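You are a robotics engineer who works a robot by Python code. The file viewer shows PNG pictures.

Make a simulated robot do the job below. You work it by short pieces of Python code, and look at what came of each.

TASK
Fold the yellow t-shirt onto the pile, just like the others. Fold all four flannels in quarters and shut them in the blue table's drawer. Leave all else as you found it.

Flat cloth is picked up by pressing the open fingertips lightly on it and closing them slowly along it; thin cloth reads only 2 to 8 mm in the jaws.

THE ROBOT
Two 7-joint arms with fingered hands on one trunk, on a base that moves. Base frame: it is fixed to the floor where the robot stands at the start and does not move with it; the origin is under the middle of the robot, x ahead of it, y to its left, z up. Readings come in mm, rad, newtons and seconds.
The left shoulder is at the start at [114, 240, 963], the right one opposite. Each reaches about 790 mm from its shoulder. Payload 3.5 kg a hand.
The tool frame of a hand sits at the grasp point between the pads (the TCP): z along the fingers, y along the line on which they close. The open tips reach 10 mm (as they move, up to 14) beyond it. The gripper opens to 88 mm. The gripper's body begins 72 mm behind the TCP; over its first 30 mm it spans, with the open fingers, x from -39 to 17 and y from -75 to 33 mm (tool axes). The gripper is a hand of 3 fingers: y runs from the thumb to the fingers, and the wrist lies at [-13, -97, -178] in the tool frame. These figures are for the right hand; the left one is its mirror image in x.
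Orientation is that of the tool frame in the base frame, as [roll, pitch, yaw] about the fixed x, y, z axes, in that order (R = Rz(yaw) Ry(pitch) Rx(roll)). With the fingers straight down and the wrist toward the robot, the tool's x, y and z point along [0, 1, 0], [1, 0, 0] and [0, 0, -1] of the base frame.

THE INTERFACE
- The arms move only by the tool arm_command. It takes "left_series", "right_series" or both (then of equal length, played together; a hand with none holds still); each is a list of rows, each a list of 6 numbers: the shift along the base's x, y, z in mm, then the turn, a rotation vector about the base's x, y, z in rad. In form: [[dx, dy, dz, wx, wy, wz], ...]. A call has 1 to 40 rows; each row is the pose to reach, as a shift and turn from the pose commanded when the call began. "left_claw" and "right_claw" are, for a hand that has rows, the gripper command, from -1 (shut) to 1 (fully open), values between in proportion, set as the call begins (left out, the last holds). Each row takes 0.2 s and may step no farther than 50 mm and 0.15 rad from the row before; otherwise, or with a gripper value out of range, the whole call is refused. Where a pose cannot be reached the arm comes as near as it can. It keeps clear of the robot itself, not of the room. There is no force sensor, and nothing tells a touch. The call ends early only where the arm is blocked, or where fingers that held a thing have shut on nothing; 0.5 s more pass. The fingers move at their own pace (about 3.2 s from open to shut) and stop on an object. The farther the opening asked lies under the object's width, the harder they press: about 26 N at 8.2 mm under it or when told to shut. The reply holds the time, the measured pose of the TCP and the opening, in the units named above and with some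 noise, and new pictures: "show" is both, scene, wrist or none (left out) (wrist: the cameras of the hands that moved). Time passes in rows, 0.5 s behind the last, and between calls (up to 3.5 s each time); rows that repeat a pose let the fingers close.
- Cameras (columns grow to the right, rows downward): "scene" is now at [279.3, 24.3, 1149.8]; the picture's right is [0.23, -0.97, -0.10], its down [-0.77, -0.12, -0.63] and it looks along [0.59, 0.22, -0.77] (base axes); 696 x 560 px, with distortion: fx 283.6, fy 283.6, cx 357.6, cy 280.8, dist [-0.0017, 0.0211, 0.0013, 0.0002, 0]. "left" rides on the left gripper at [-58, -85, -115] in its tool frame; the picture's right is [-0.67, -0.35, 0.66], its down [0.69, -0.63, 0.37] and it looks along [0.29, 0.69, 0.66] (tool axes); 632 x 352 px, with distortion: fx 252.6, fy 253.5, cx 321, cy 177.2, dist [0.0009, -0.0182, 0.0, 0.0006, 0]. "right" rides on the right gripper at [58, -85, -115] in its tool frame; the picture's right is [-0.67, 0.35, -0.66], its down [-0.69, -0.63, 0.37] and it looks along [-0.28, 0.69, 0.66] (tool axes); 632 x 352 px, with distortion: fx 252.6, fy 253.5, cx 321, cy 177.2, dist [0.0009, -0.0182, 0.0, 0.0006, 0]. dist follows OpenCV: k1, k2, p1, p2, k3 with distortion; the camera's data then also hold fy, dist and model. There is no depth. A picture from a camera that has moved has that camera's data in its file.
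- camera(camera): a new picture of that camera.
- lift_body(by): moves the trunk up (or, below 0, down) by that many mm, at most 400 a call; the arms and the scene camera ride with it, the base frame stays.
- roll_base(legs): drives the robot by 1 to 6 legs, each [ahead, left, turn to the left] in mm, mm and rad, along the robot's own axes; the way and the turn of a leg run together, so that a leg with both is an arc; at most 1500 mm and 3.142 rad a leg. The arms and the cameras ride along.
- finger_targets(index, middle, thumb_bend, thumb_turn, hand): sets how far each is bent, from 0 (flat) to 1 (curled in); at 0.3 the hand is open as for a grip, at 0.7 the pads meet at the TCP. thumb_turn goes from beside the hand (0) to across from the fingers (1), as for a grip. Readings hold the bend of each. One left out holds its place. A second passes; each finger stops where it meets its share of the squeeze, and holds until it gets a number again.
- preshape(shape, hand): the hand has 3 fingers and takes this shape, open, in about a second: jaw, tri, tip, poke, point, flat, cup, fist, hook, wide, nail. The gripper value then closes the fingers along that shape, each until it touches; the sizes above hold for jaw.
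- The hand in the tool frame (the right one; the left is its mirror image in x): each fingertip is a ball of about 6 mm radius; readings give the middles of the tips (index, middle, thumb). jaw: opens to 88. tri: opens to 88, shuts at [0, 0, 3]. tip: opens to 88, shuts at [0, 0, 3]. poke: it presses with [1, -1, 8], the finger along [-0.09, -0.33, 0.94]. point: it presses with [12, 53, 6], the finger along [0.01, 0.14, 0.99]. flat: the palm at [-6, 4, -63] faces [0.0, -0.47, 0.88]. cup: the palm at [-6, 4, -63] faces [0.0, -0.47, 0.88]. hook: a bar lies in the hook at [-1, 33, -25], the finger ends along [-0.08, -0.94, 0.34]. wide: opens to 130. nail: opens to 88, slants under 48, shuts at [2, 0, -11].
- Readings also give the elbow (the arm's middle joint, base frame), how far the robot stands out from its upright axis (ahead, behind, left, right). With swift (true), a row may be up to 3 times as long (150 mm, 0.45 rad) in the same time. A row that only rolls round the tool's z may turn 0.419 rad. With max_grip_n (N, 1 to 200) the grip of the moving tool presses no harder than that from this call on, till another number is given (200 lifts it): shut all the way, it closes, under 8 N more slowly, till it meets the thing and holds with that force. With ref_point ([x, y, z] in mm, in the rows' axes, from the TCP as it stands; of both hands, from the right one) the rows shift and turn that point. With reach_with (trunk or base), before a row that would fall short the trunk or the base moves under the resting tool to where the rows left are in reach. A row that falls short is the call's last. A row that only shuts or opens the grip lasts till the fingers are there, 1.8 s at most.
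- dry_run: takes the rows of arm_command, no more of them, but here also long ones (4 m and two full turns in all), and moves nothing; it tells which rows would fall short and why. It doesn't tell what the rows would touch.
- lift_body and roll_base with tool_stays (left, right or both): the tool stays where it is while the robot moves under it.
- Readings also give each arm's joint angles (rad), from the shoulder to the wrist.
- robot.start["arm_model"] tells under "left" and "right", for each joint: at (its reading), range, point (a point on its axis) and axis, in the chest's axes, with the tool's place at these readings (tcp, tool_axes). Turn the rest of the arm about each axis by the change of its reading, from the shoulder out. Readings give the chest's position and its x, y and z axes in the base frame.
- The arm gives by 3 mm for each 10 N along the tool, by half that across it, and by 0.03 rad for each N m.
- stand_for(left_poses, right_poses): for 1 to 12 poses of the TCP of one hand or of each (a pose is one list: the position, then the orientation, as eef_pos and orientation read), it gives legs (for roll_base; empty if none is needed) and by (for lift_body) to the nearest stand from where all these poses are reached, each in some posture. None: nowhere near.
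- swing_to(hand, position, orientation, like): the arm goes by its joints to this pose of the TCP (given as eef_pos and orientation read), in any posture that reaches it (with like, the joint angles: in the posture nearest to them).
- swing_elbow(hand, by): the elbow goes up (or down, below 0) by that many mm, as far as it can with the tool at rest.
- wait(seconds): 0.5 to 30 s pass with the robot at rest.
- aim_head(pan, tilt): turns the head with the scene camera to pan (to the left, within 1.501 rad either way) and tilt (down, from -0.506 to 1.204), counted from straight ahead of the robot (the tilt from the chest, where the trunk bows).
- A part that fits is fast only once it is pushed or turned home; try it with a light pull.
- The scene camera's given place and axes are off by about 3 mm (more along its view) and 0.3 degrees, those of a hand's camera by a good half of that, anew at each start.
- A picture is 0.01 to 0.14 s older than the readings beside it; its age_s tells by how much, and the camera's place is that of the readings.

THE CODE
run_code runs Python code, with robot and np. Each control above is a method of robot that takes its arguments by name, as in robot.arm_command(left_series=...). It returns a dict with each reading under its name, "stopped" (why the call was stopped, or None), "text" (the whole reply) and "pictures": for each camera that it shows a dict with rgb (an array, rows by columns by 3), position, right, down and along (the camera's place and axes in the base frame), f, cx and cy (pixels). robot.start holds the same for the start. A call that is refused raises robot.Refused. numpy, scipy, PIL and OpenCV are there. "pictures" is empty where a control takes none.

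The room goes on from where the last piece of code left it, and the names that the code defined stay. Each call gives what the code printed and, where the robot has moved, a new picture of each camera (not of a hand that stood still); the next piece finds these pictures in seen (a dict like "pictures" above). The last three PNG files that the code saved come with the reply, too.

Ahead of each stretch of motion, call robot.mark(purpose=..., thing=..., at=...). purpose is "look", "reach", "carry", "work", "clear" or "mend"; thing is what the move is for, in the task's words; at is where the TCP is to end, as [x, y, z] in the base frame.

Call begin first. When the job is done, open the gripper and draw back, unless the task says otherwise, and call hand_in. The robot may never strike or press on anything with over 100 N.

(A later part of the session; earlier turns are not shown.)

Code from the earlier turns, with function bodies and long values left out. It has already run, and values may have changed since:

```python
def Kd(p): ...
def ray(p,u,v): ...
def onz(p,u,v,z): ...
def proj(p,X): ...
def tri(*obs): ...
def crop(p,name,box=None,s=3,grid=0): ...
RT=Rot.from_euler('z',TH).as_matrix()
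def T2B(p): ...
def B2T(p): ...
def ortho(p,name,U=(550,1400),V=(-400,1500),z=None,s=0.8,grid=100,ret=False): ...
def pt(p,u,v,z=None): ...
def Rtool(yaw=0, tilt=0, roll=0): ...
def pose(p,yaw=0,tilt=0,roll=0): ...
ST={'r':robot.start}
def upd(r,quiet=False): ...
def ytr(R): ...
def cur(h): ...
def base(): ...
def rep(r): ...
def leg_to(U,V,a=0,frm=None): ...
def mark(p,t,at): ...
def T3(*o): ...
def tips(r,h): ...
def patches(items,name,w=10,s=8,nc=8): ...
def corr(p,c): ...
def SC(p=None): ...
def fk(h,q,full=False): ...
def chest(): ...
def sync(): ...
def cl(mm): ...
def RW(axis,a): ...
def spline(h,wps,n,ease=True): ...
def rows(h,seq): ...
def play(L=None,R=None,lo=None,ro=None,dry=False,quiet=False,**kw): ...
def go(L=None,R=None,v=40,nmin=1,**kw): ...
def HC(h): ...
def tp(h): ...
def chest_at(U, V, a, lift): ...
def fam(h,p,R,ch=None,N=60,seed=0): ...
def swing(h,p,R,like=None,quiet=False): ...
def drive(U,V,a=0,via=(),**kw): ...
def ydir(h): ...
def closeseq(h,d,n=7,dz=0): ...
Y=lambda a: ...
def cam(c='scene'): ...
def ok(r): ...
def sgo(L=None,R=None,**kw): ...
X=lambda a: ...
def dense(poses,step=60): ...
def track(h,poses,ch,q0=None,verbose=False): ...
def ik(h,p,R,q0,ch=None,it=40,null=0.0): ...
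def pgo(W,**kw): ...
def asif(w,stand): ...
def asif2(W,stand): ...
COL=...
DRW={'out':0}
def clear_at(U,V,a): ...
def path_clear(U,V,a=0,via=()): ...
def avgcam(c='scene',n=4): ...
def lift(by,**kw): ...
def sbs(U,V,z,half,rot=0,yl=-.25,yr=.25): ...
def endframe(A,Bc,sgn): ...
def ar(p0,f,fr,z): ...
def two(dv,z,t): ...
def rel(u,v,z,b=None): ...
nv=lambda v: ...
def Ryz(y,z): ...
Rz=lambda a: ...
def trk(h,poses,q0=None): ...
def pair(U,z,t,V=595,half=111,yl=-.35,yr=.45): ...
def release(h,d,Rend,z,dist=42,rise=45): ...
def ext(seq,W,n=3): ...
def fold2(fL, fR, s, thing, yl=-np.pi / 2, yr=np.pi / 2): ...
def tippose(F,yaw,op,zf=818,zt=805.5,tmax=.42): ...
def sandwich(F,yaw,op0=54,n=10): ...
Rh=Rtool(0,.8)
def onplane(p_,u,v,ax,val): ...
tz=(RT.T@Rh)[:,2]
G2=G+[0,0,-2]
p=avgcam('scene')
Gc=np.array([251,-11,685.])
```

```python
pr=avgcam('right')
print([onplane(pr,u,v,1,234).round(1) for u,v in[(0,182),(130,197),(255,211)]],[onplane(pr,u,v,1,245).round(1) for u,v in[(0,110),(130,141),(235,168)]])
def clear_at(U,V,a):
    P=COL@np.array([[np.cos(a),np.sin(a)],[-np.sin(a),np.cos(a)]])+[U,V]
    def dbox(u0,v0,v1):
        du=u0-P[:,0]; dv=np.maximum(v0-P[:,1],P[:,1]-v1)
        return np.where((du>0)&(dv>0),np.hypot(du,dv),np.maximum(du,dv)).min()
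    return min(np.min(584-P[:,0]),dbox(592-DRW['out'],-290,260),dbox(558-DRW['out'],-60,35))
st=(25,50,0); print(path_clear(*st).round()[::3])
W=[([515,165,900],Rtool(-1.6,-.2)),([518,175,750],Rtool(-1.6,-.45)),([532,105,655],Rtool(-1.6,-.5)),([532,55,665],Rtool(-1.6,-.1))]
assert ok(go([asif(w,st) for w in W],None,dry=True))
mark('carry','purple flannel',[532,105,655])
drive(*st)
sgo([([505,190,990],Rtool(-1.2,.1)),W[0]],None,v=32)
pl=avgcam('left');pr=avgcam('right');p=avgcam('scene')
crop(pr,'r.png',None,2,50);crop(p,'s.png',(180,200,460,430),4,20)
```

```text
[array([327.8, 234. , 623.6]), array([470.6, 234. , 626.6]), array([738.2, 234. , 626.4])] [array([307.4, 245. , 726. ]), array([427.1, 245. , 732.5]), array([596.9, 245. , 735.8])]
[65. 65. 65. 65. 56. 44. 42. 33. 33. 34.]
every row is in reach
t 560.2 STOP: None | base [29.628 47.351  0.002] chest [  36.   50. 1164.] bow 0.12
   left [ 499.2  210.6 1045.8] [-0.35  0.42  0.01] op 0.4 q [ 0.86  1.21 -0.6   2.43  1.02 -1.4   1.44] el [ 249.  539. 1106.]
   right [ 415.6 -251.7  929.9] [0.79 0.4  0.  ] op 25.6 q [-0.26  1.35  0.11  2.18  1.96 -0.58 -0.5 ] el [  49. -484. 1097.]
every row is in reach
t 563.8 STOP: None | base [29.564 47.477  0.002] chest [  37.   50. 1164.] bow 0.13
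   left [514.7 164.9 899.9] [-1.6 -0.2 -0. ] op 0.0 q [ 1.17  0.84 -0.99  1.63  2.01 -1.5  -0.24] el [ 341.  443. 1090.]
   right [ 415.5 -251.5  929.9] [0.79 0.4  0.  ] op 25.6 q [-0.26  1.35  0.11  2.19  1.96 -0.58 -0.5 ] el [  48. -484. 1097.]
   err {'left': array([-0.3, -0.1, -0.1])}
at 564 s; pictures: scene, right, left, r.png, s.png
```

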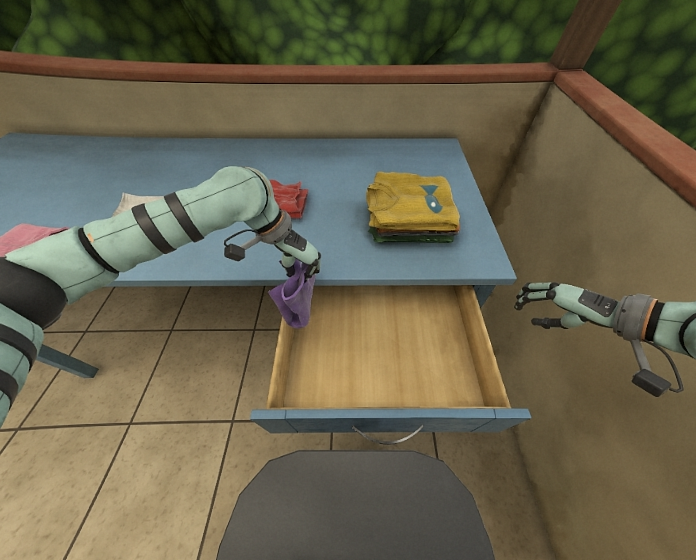

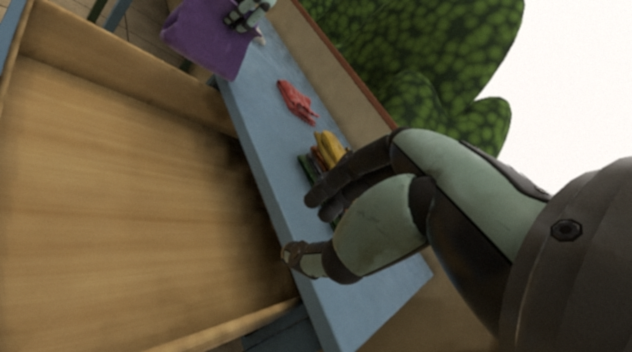

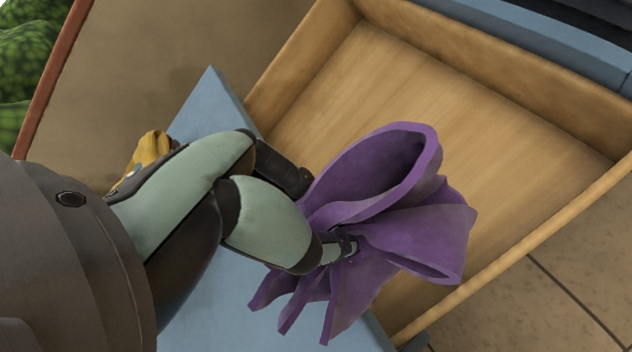

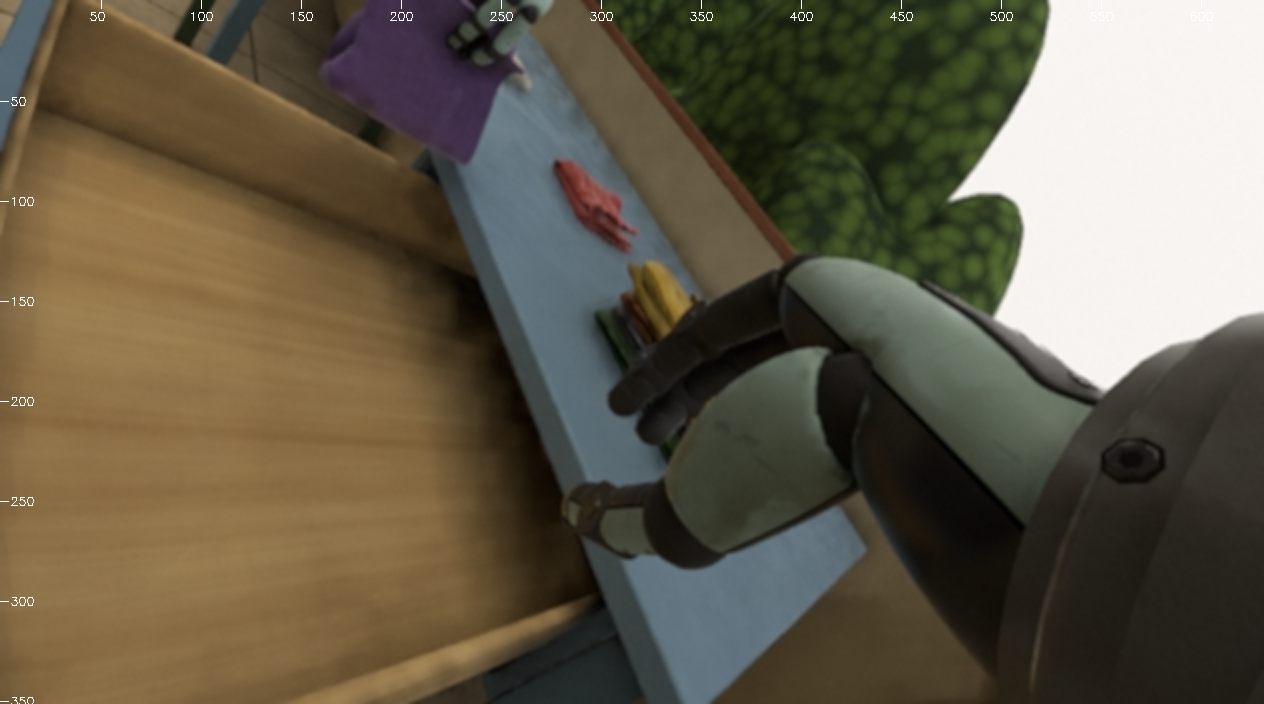

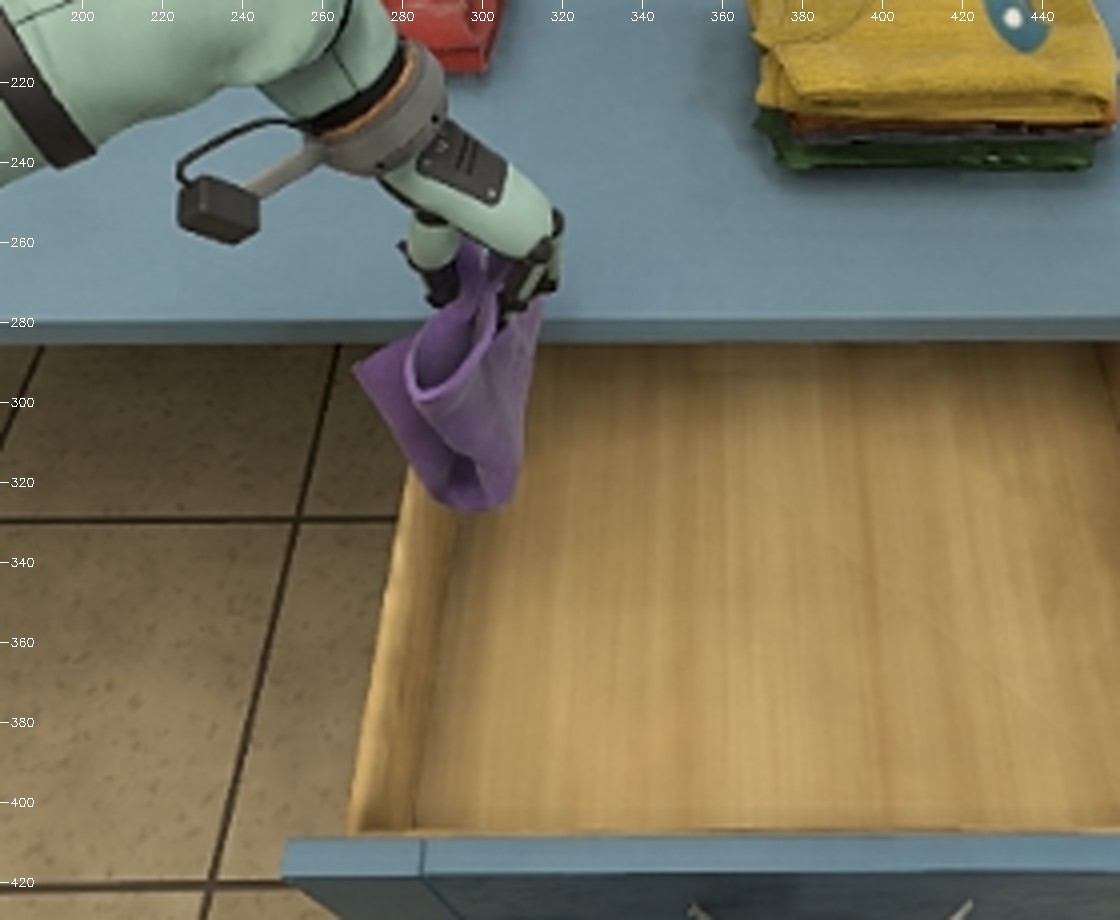

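```python
print(onplane(pr,233,80,1,170).round(),onplane(pr,160,36,1,178).round(),onplane(pr,258,33,1,175).round())
yw=-1.57
W=[([512,150,820],Rtool(yw,-.35)),([516,152,730],Rtool(yw,-.45)),([524,128,690],Rtool(yw,-.55)),([530,85,657],Rtool(yw,-.65))]
assert ok(go(W+[([530,28,668],Rtool(yw,-.15))],None,dry=True))
sgo(W,None,v=24)
pl=avgcam('left');pr=avgcam('right');p=avgcam('scene')
crop(pr,'r.png',(50,60,330,300),4,20);crop(p,'s.png',(260,240,420,380),6,20)
```

```text
[593. 170. 809.] [450. 178. 804.] [572. 175. 914.]
every row is in reach
left hand would fall short: row 13 (row 13: the arm is stretched; short by 3.0 mm and 0.0 rad; the last pose is in reach with the trunk moved by -100.0 mm; with reach_with the robot looks for a place from which the rows are in reach)
Traceback (most recent call last):
  File "code175", line 5, in <module>
    sgo(W,None,v=24)
    ~~~^^^^^^^^^^^^^
  File "code25", line 4, in sgo
    if not ok(go(L,R,dry=True,**k2)): raise RuntimeError('dry run fails')
                                      ^^^^^^^^^^^^^^^^^^^^^^^^^^^^^^^^^^^
RuntimeError: dry run fails
at 565 s; pictures: scene
```

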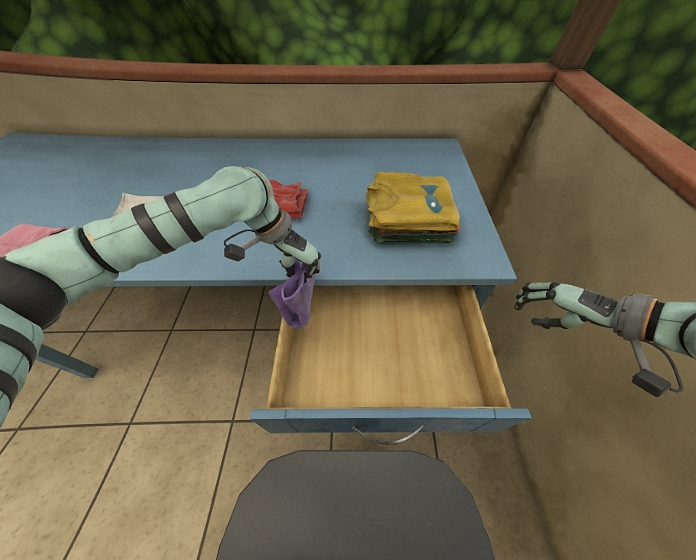

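```python
W=[([497,160,893],Rtool(yw,-.24)),([495,150,820],Rtool(yw,-.35)),([498,152,730],Rtool(yw,-.45)),([512,128,690],Rtool(yw,-.55)),([517,85,657],Rtool(yw,-.62))]
sgo(W,None,v=24)
pl=avgcam('left');pr=avgcam('right');p=avgcam('scene')
crop(pr,'r.png',(50,60,330,300),4,20);crop(p,'s.png',(260,240,420,380),6,20)
```

```text
every row is in reach
t 567.5 STOP: None | base [29.564 47.477  0.002] chest [  37.   49. 1164.] bow 0.12
   left [517.1  85.1 656.3] [-1.57 -0.62 -0.01] op 0.0 q [ 1.12  0.04 -1.26  0.56  1.5  -1.3  -0.43] el [333. 222. 996.]
   right [ 415.5 -252.   929.7] [0.79 0.4  0.  ] op 25.6 q [-0.26  1.35  0.11  2.19  1.96 -0.57 -0.5 ] el [  49. -484. 1098.]
   err {'left': array([ 0.1,  0.1, -0.7])}
at 568 s; pictures: scene, left, r.png, s.png
```

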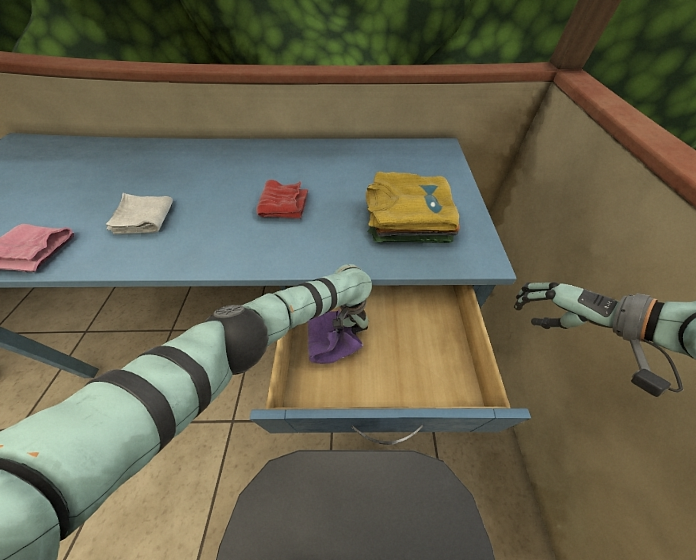

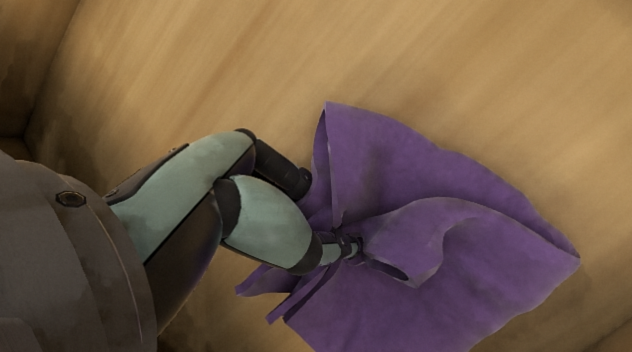

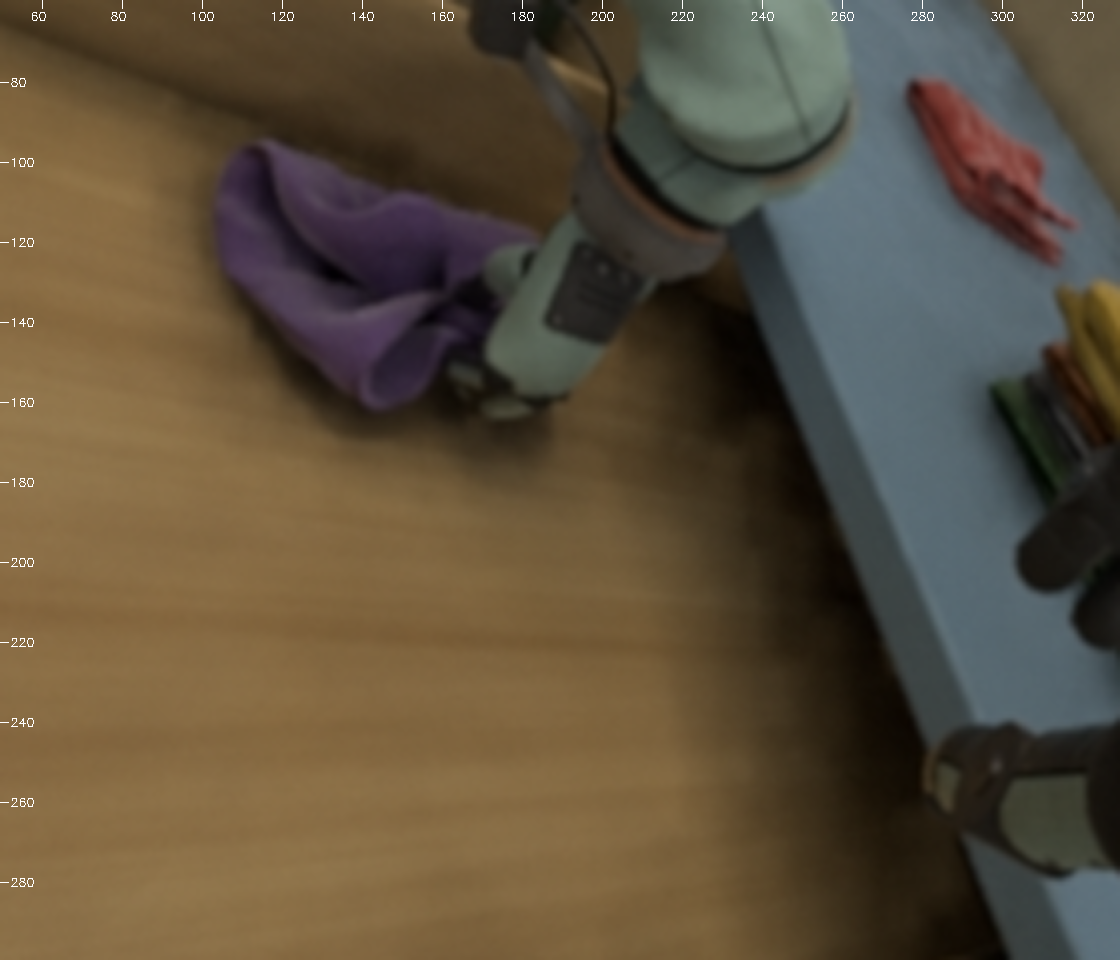

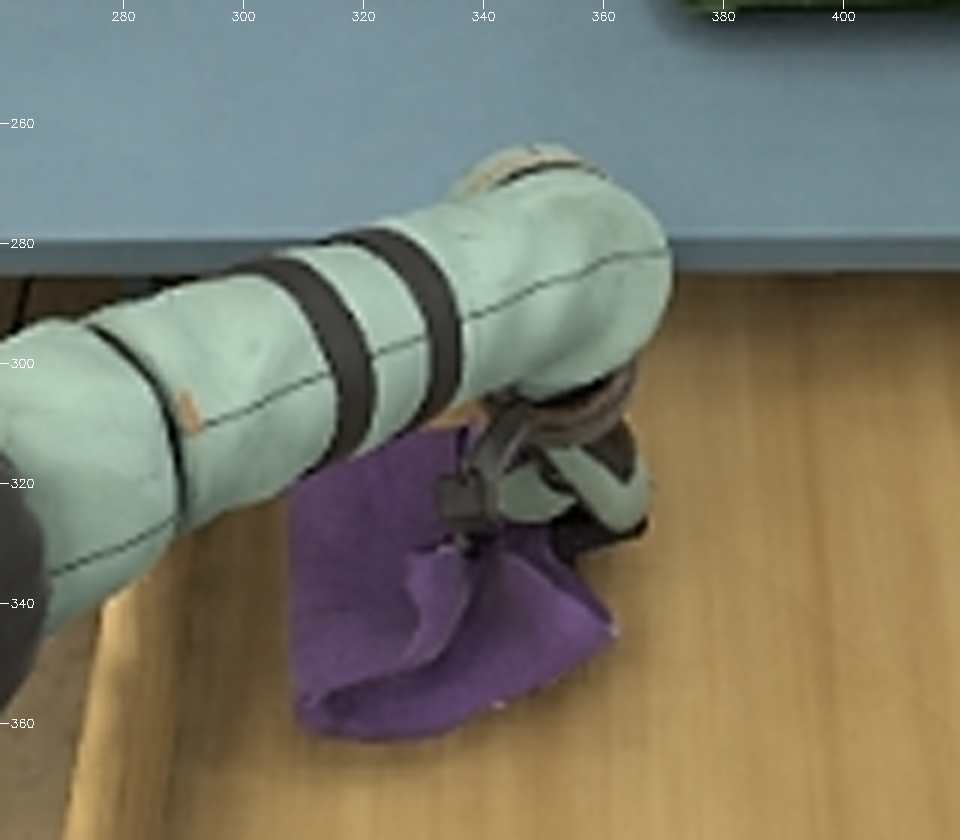

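```python
mark('clear','purple flannel',[510,25,705])
a=release('left',(-.12,-1),Rtool(yw,0),660,50,45)
assert ok(play(a,None,dry=True))
play(a,None,lo=34,max_grip_n=15)
pl=avgcam('left');pr=avgcam('right');p=avgcam('scene')
crop(pr,'r.png',(50,60,330,300),4,20);crop(p,'s.png',(260,240,420,380),6,20)
```

```text
every row is in reach
t 570.0 STOP: None | base [29.564 47.477  0.002] chest [  37.   50. 1164.] bow 0.12
   left [509.2  25.9 704.5] [-1.57 -0.    0.  ] op 35.3 q [ 0.93  0.29 -1.    1.04  1.67 -1.06 -0.7 ] el [318. 312. 968.]
   right [ 415.6 -251.7  929.8] [0.79 0.4  0.  ] op 25.6 q [-0.26  1.35  0.11  2.19  1.96 -0.58 -0.5 ] el [  49. -484. 1098.]
   err {'left': array([-0.7,  0.5, -0.5])}
at 570 s; pictures: scene, left, r.png, s.png
```

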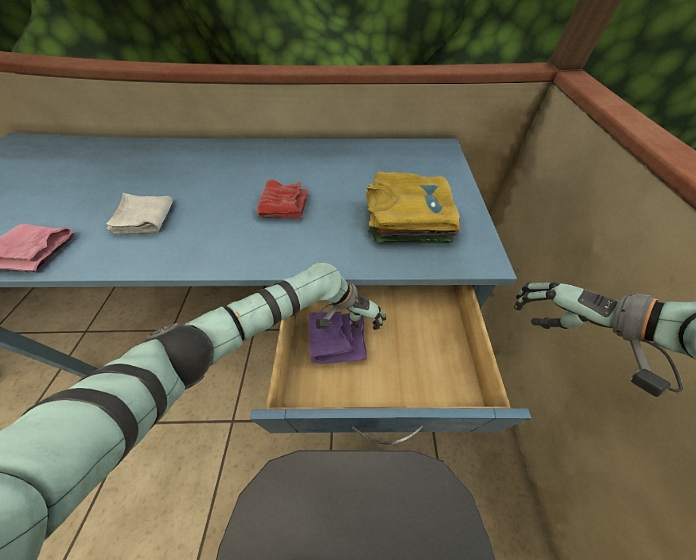

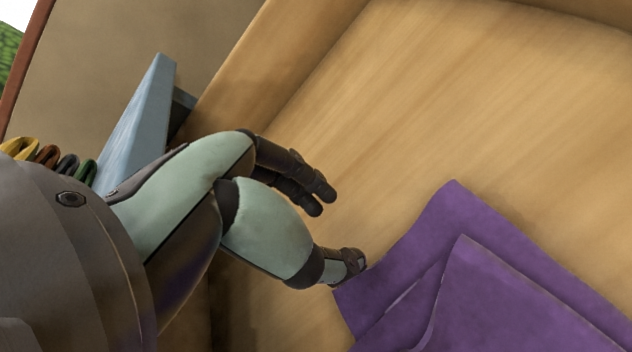

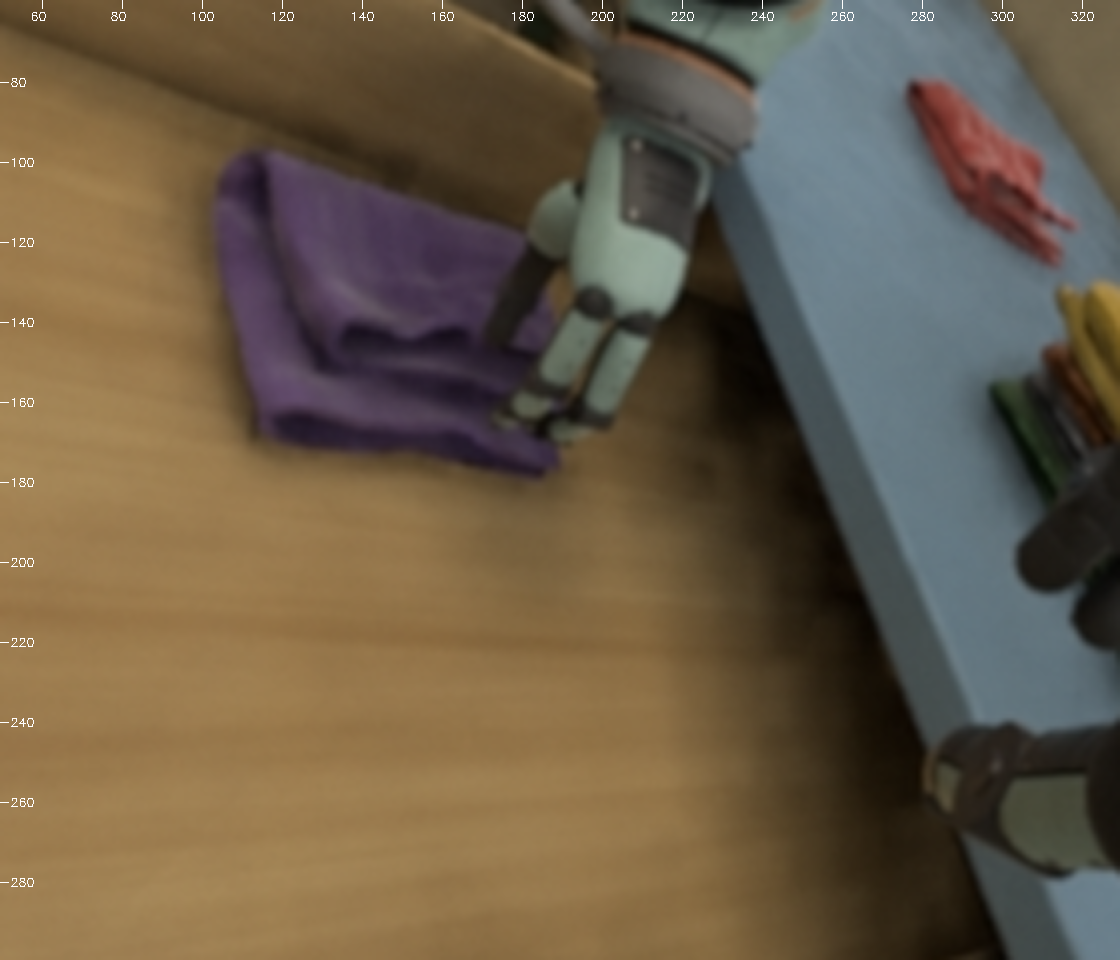

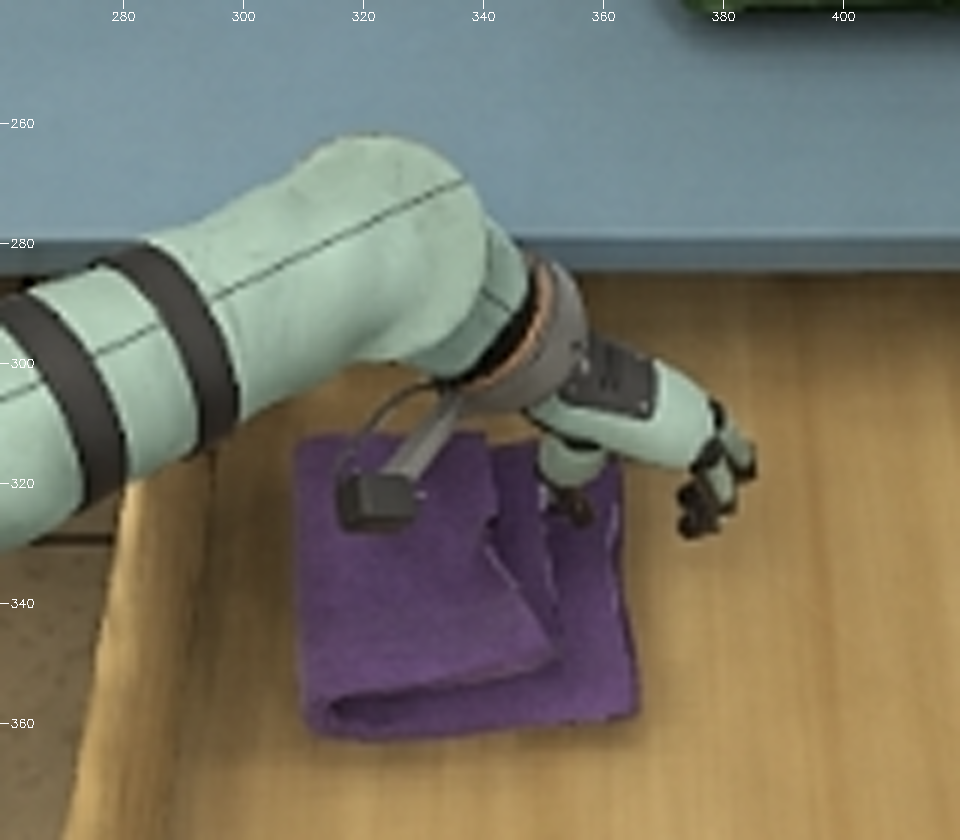

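```python
pl=avgcam('left',8);pr=avgcam('right',8);p=avgcam('scene',8)
def bright(p_,g=.6):
    q=dict(p_); q['rgb']=(255*(p_['rgb']/255.)**g).astype('u1'); return q
ortho(bright(p),'o.png',U=(400,620),V=(-10,220),z=645,s=4.5,grid=20)
crop(bright(pl),'l.png',(310,160,632,352),4,20);crop(bright(pr),'r.png',(95,85,215,185),9,10)
```

```text
at 570 s; pictures: o.png, l.png, r.png
```

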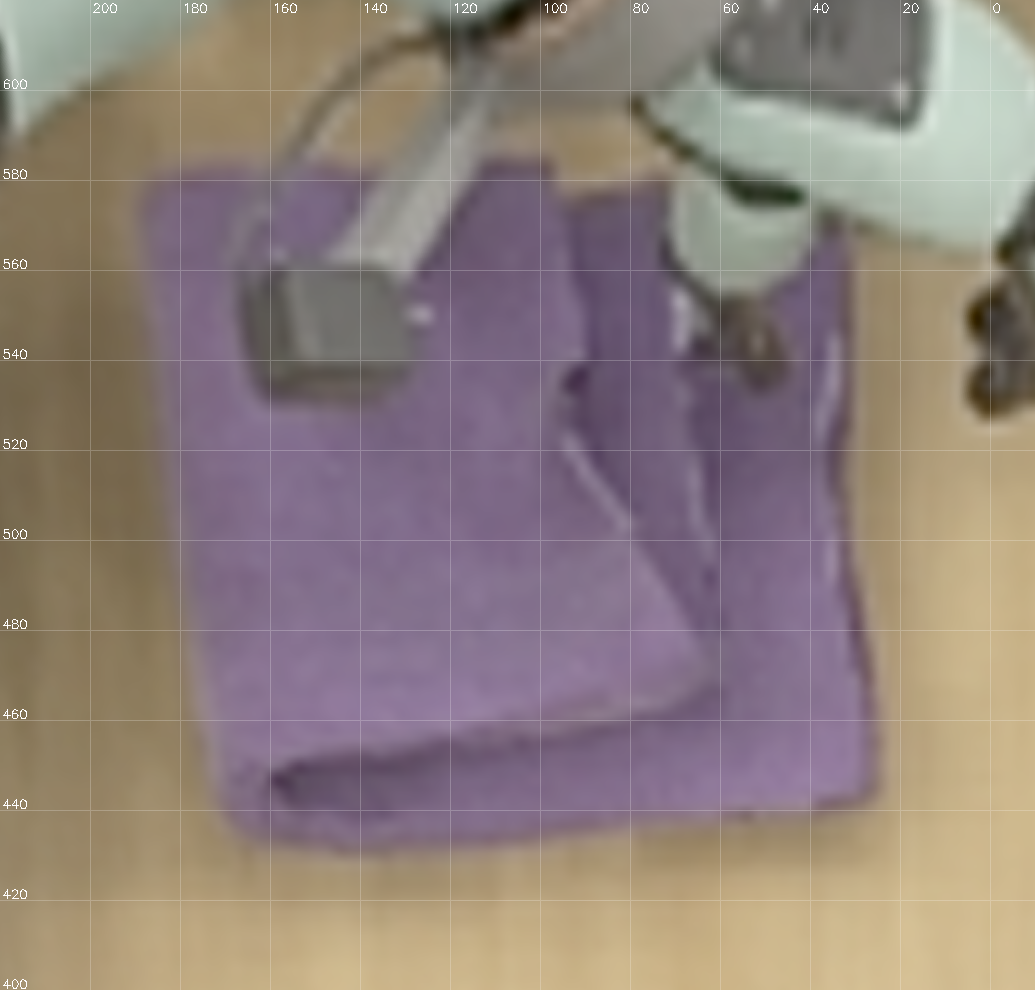

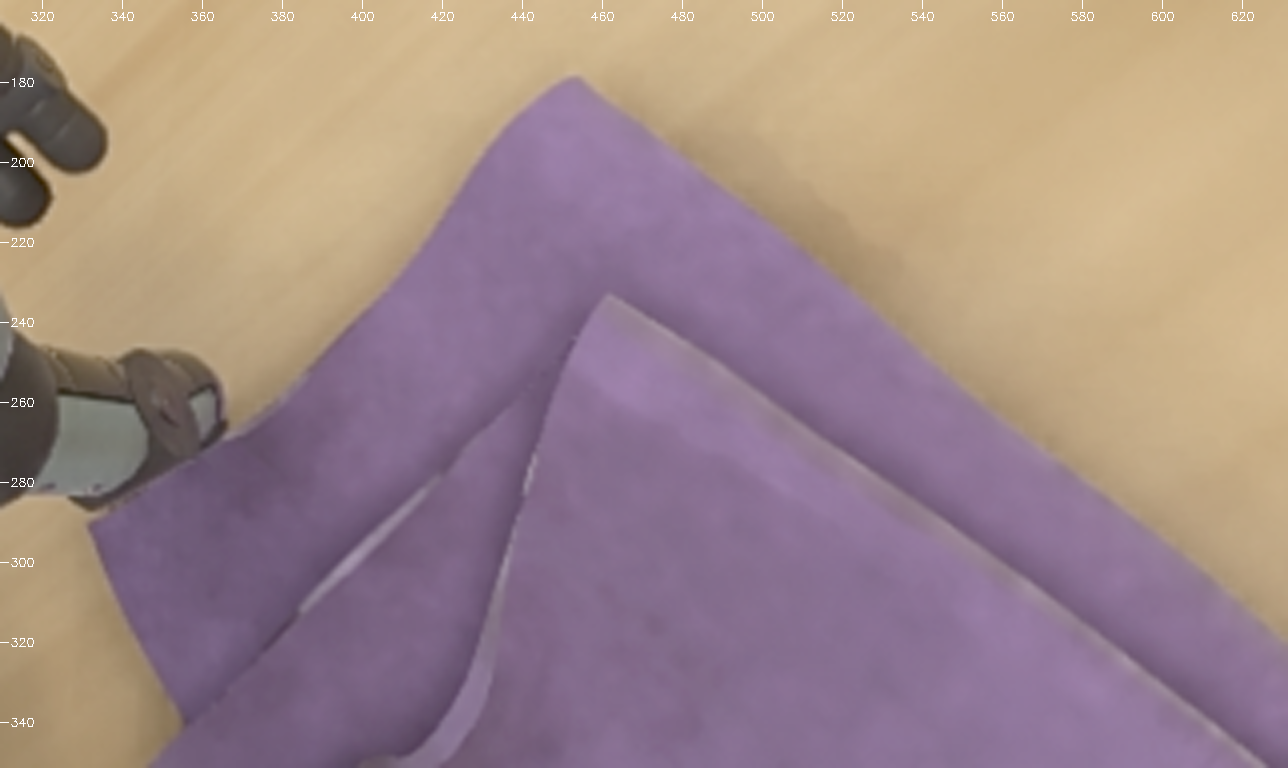

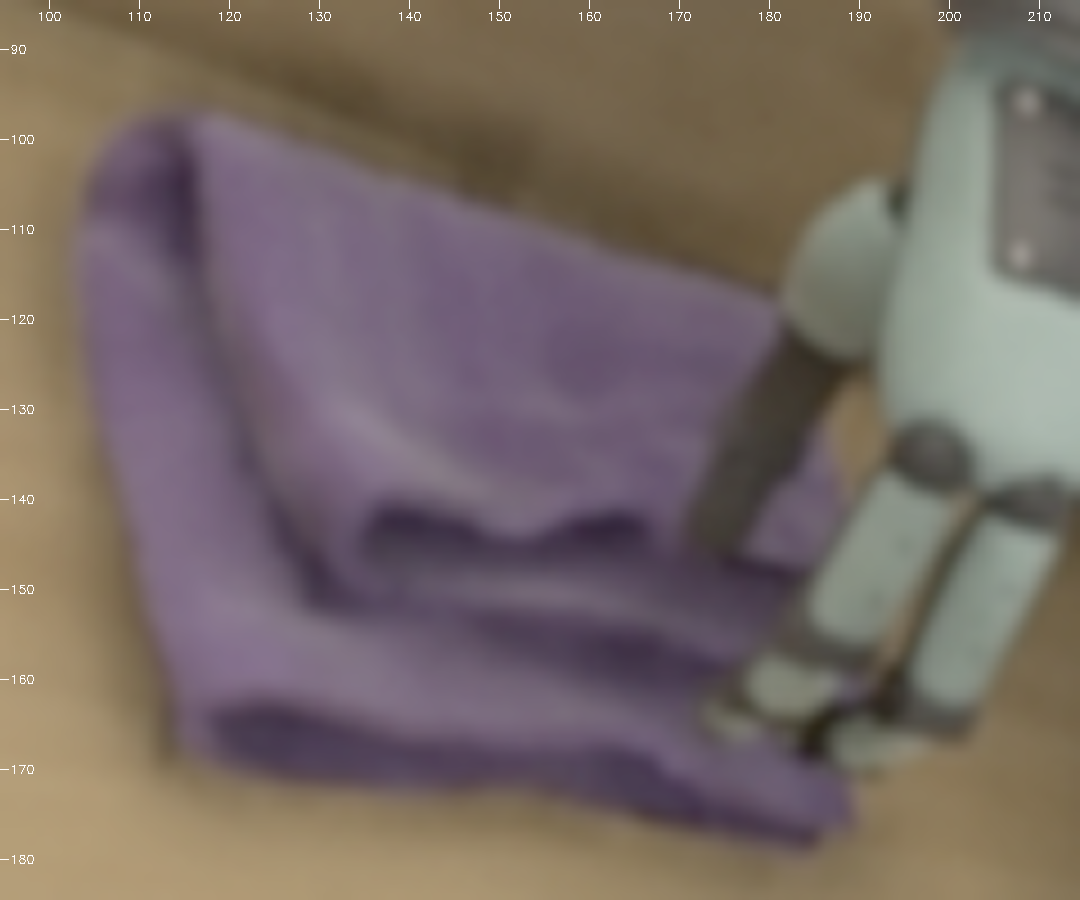

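```python
for nme,uv,V_ in[('T1 arch under',(161,141),94),('T1 dip',(151,143),80),('tube under',(141,140.5),68),('T1 far',(181,147),95),('T2 edge',(152,151),64),('T2 edge',(168,154),68),('T3 edge',(145,166),35),('T3',(165,166),34),('T4',(150,172),32),('foldtop',(150,109),172)]:
    print(nme,onplane(pr,*uv,1,V_).round(1))
Rm=Rtool(1.45,.75)
WL=[([490,70,760],Rtool(-1.57,0)),([465,190,790],Rtool(-1.5,0))]
WR=[([470,-150,860],Rtool(1.25,.55)),([522,-20,730],Rm),([528,40,680],Rm)]
go(WL,WR+[([533,112,660],Rm)],dry=True); print(track('right',WR+[([533,112,660],Rm)],chest(),verbose=True))
```

```text
T1 arch under [514.1  94.  659.3]
T1 dip [494.3  80.  660.3]
tube under [472.2  68.  670.5]
T1 far [553.8  95.  657.9]
T2 edge [495.7  64.  656.9]
T2 edge [525.   68.  655.7]
T3 edge [486.1  35.  646.3]
T3 [513.6  34.  657.6]
T4 [498.1  32.  637. ]
foldtop [501.3 172.  663.7]
right hand would fall short: row 11, 12, 13, 14 (row 11: the arm is stretched; short by 9.0 mm and 0.0 rad; the last pose is in reach with the trunk moved by -50.0 mm; with reach_with the robot looks for a place from which the rows are in reach)
   right [ 470. -150.  860.] 0.0 [ 0.3   0.91 -0.32  1.75  2.26 -1.05 -0.95] [ 157. -418.  974.]
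   right [522. -20. 730.] 0.2 [ 0.63  0.3  -0.34  0.8   2.4  -1.45 -1.47] [ 254. -248.  918.]
   right [528.  40. 680.] 9.9 [ 0.86  0.08 -0.21  0.19  2.35 -1.48 -1.81] [ 304. -170.  953.]
   right [533. 112. 660.] 32.4 [ 0.87 -0.05 -0.19  0.19  2.25 -1.29 -1.89] [ 297. -134.  952.]
 32.4/0.15
at 570 s; pictures: scene
```

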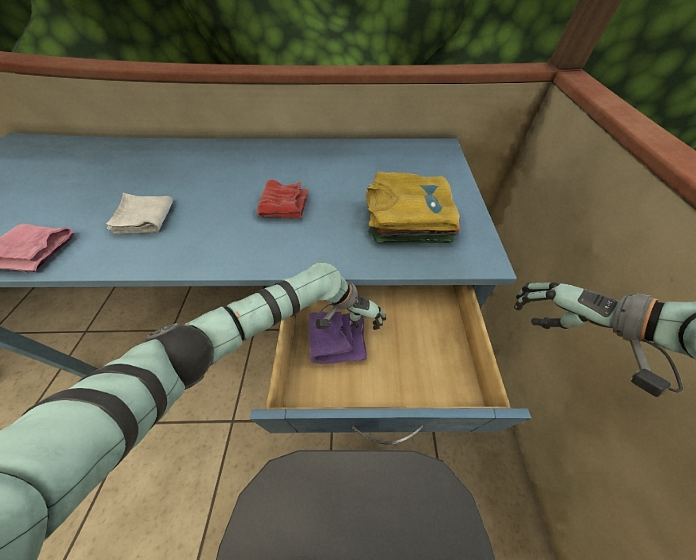

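```python
Rm=Rtool(1.27,.62)
WR=[([470,-150,860],Rtool(1.1,.5)),([500,-20,745],Rm),([512,45,690],Rm)]
r=go(WL,WR+[([530,112,658],Rm)],dry=True); print(track('right',WR+[([530,112,658],Rm)],chest(),verbose=True))
if ok(r):
    mark('mend','purple flannel',[528,108,662])
    sgo(WL,WR,ro=30,v=38)
    pl=avgcam('left',8);pr=avgcam('right',8);p=avgcam('scene',8)
    ortho(bright(p),'o.png',U=(400,620),V=(-10,220),z=655,s=4.5,grid=20)
    crop(bright(pl),'l.png',(250,60,500,300),4,20);crop(bright(pr),'r.png',(120,90,440,352),4,20)
```

```text
every row is in reach
   right [ 470. -150.  860.] 0.0 [ 0.26  0.97 -0.36  1.87  2.04 -0.82 -0.79] [ 145. -430.  986.]
   right [500. -20. 745.] 0.0 [ 0.43  0.45 -0.48  1.32  2.1  -0.98 -1.25] [ 198. -299.  902.]
   right [512.  45. 690.] 0.0 [ 0.52  0.2  -0.44  0.96  2.07 -0.98 -1.47] [ 223. -223.  894.]
   right [530. 112. 658.] 1.3 [ 0.86 -0.07 -0.21  0.19  2.2  -1.05 -1.93] [ 293. -126.  951.]
  1.3/0.16
every row is in reach
t 573.4 STOP: None | base [29.564 47.477  0.002] chest [  37.   52. 1164.] bow 0.13
   left [464.6 190.5 789.2] [-1.5 -0.  -0. ] op 35.3 q [ 0.77  0.9  -0.92  1.72  1.81 -1.12 -0.5 ] el [ 267.  486. 1018.]
   right [511.   46.5 690.4] [1.27 0.62 0.  ] op 29.5 q [ 0.52  0.22 -0.47  1.    2.09 -0.96 -1.47] el [ 222. -227.  895.]
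   err {'left': array([-0.4,  0.5, -0.8]), 'right': array([-1. ,  1.5,  0.4])}
at 573 s; pictures: scene, right, left, o.png, l.png, r.png
```

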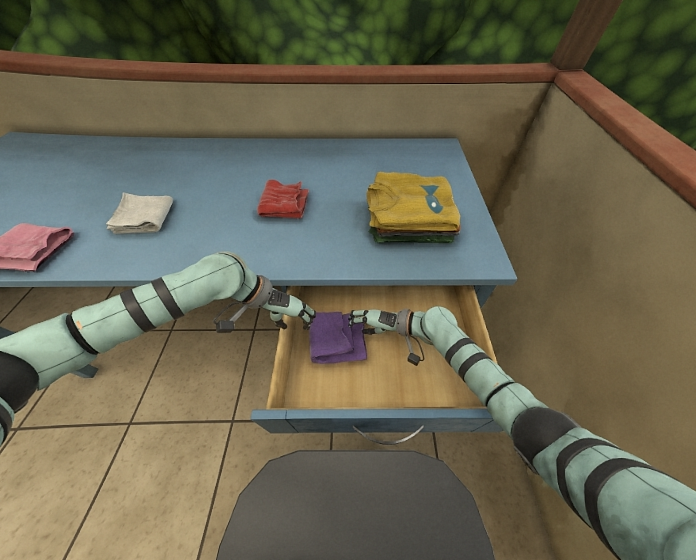

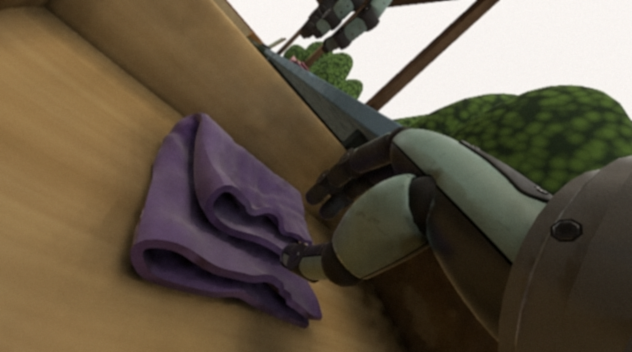

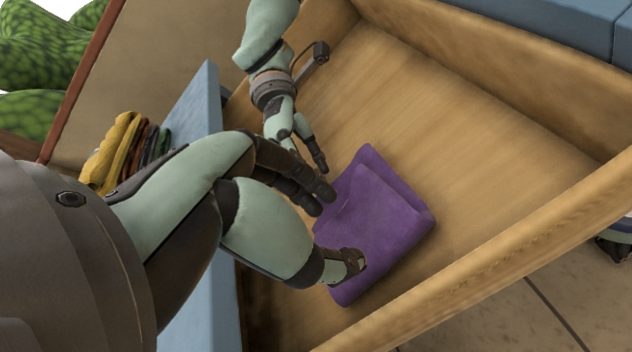

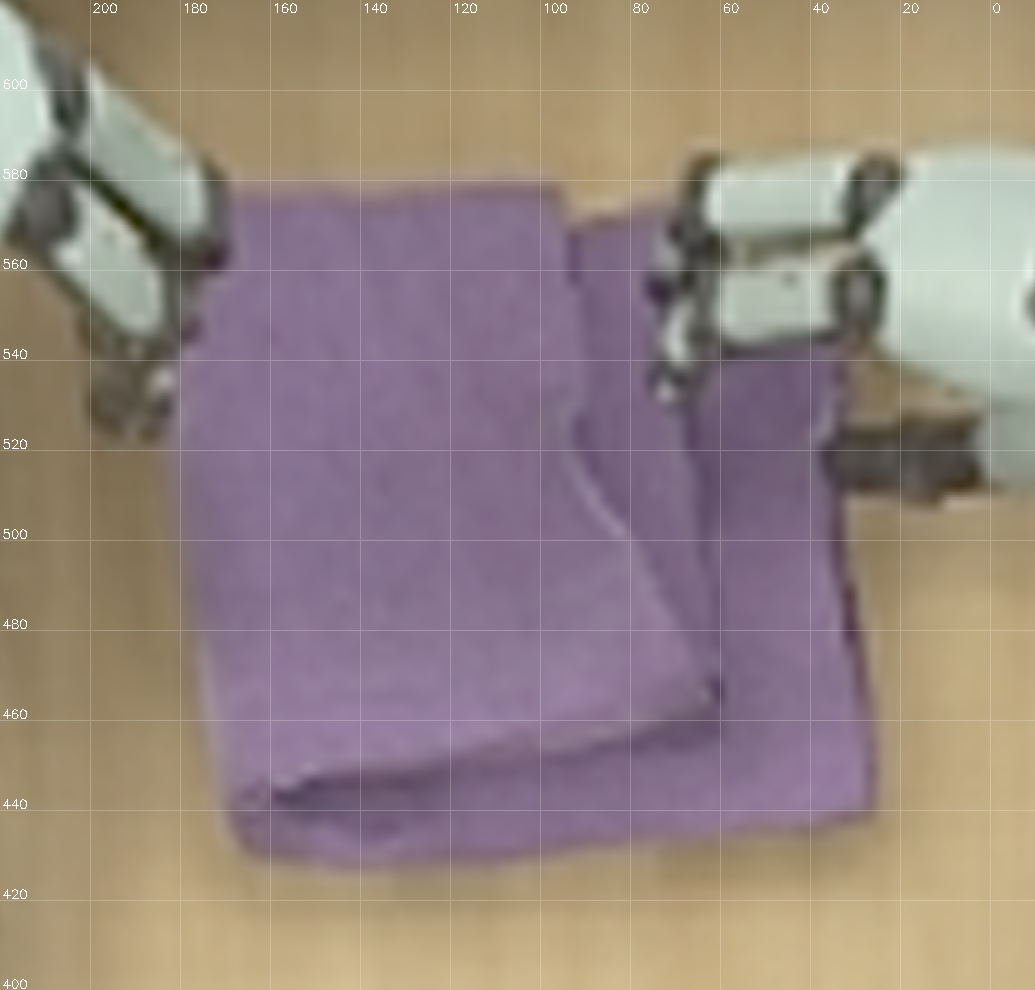

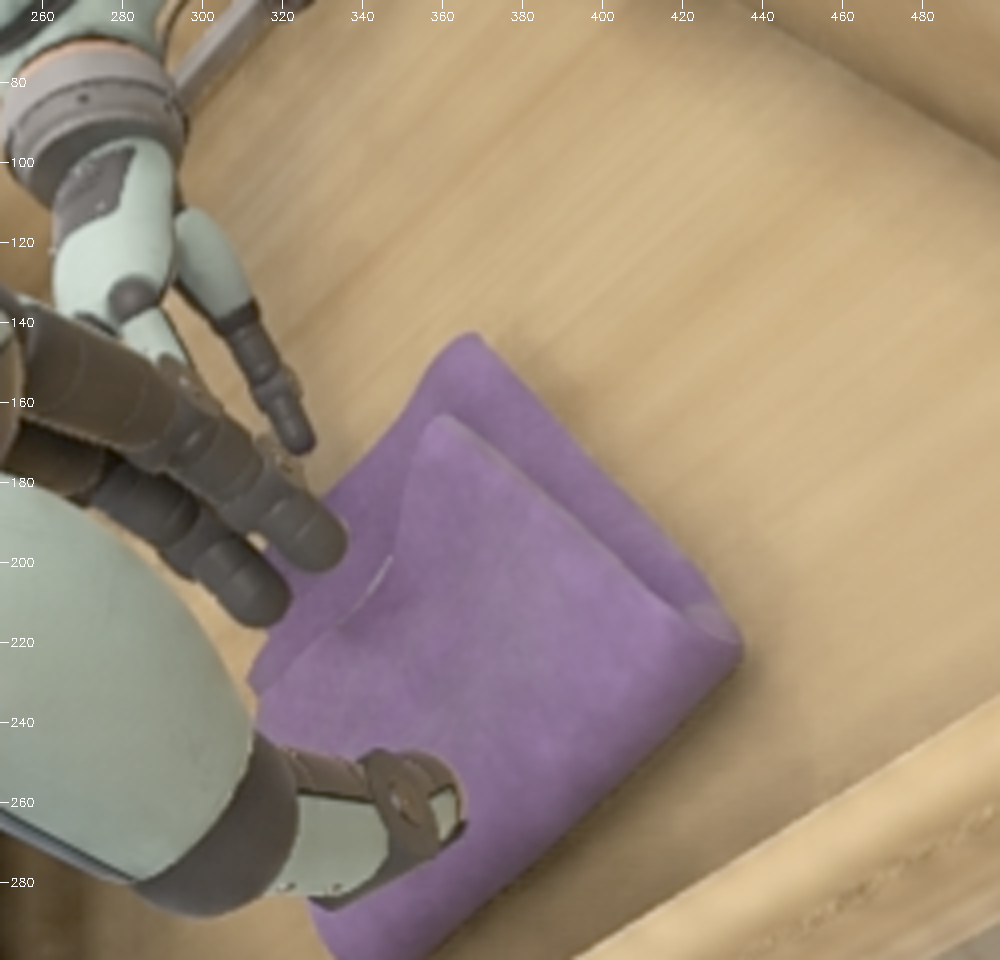

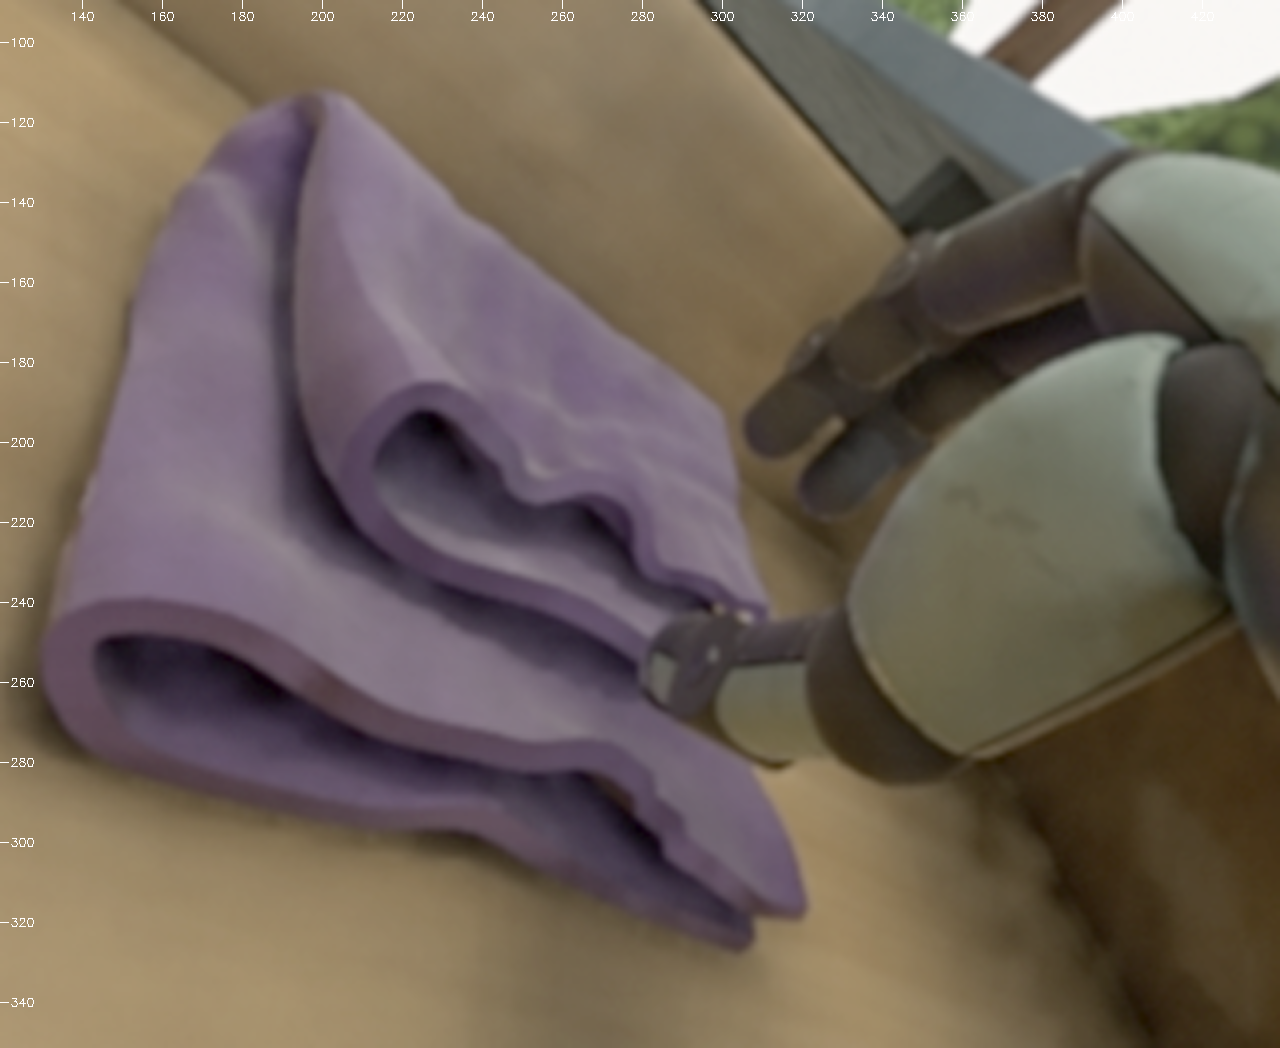

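```python
for nme,uv,V_ in[('T1 arch under',(268,215),92),('T1 arch top',(271,209),92),('T1 dip under',(253,215),79),('tube top under',(227,192),66),('tube bottom in',(219,221),62),('tube outer',(204,207),62),('T1 far under',(284,235),90),('T1 corner',(310,243),96),
    ('T2 edge top',(245,234),63),('T2 edge top',(266,242),66),('T2 edge bot',(264,247),66),('T2 edge bot',(240,240),63),('T3 top',(225,270),34),('T3 top',(270,274),36),('T3 corner',(320,317),32),('T4 bot',(200,293),30),('T4 corner',(307,327),30)]:
    print(nme,onplane(pr,*uv,1,V_).round(1))
print(tp('right'))
```

```text
T1 arch under [515.4  92.  659.5]
T1 arch top [513.3  92.  664.9]
T1 dip under [499.1  79.  659.5]
tube top under [469.   66.  669.5]
tube bottom in [476.9  62.  653.3]
tube outer [464.4  62.  656.2]
T1 far under [538.6  90.  653.7]
T1 corner [569.7  96.  657.7]
T2 edge top [496.2  63.  653.7]
T2 edge top [514.1  66.  654.5]
T2 edge bot [516.1  66.  650.5]
T2 edge bot [497.   63.  648.3]
T3 top [486.3  34.  647.9]
T3 top [510.9  36.  656.3]
T3 corner [568.   32.  646.3]
T4 bot [483.7  30.  632.3]
T4 corner [564.5  30.  636.3]
[[511.7  65.7 699.8]
 [525.6  61.7 699.8]
 [505.7  30.9 676.6]]
at 573 s; pictures: none, as the robot has not moved
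```

```python
def tips2(Tp,yaw,op,t):
    R_=Rtool(yaw,t); T=RT.T@R_
    return np.array(Tp,float)+T[:,1]*(op+13)/2-T[:,2]*3,R_
ym=1.33
w0=tips2([511,76,672],ym,32,.3); w1=tips2([512,79,655],ym,32,.17)
seq=[tips2([512+6*f,79+25*f,655+1.0*f],ym,32*(1-f),.17+.33*f) for f in (.17,.34,.5,.67,.84,1,1,1)]
assert ok(go(None,[w0,w1,seq[-1]],dry=True))
sgo(None,[w0,w1],v=22,ro=33); print(tp('right'))
pr=avgcam('right');crop(bright(pr),'r.png',(120,90,440,352),4,20)
p=avgcam('scene');ortho(bright(p),'o.png',U=(400,620),V=(-10,220),z=655,s=4.5,grid=20)
```

```text
every row is in reach
every row is in reach
t 575.3 STOP: None | base [29.564 47.477  0.002] chest [  38.   52. 1163.] bow 0.13
   left [464.6 190.3 789.6] [-1.5  0.  -0. ] op 35.3 q [ 0.77  0.9  -0.92  1.73  1.81 -1.12 -0.5 ] el [ 267.  486. 1018.]
   right [516.9 102.1 661.6] [1.33 0.17 0.  ] op 32.8 q [ 0.81  0.17 -0.88  0.87  1.61 -0.77 -0.87] el [ 288. -185.  936.]
   err {'right': array([-0.3,  2. , -0.2])}
[[517.6 125.  662.7]
 [530.9 121.3 662.5]
 [513.4  80.1 655.2]]
at 575 s; pictures: scene, right, r.png, o.png
```

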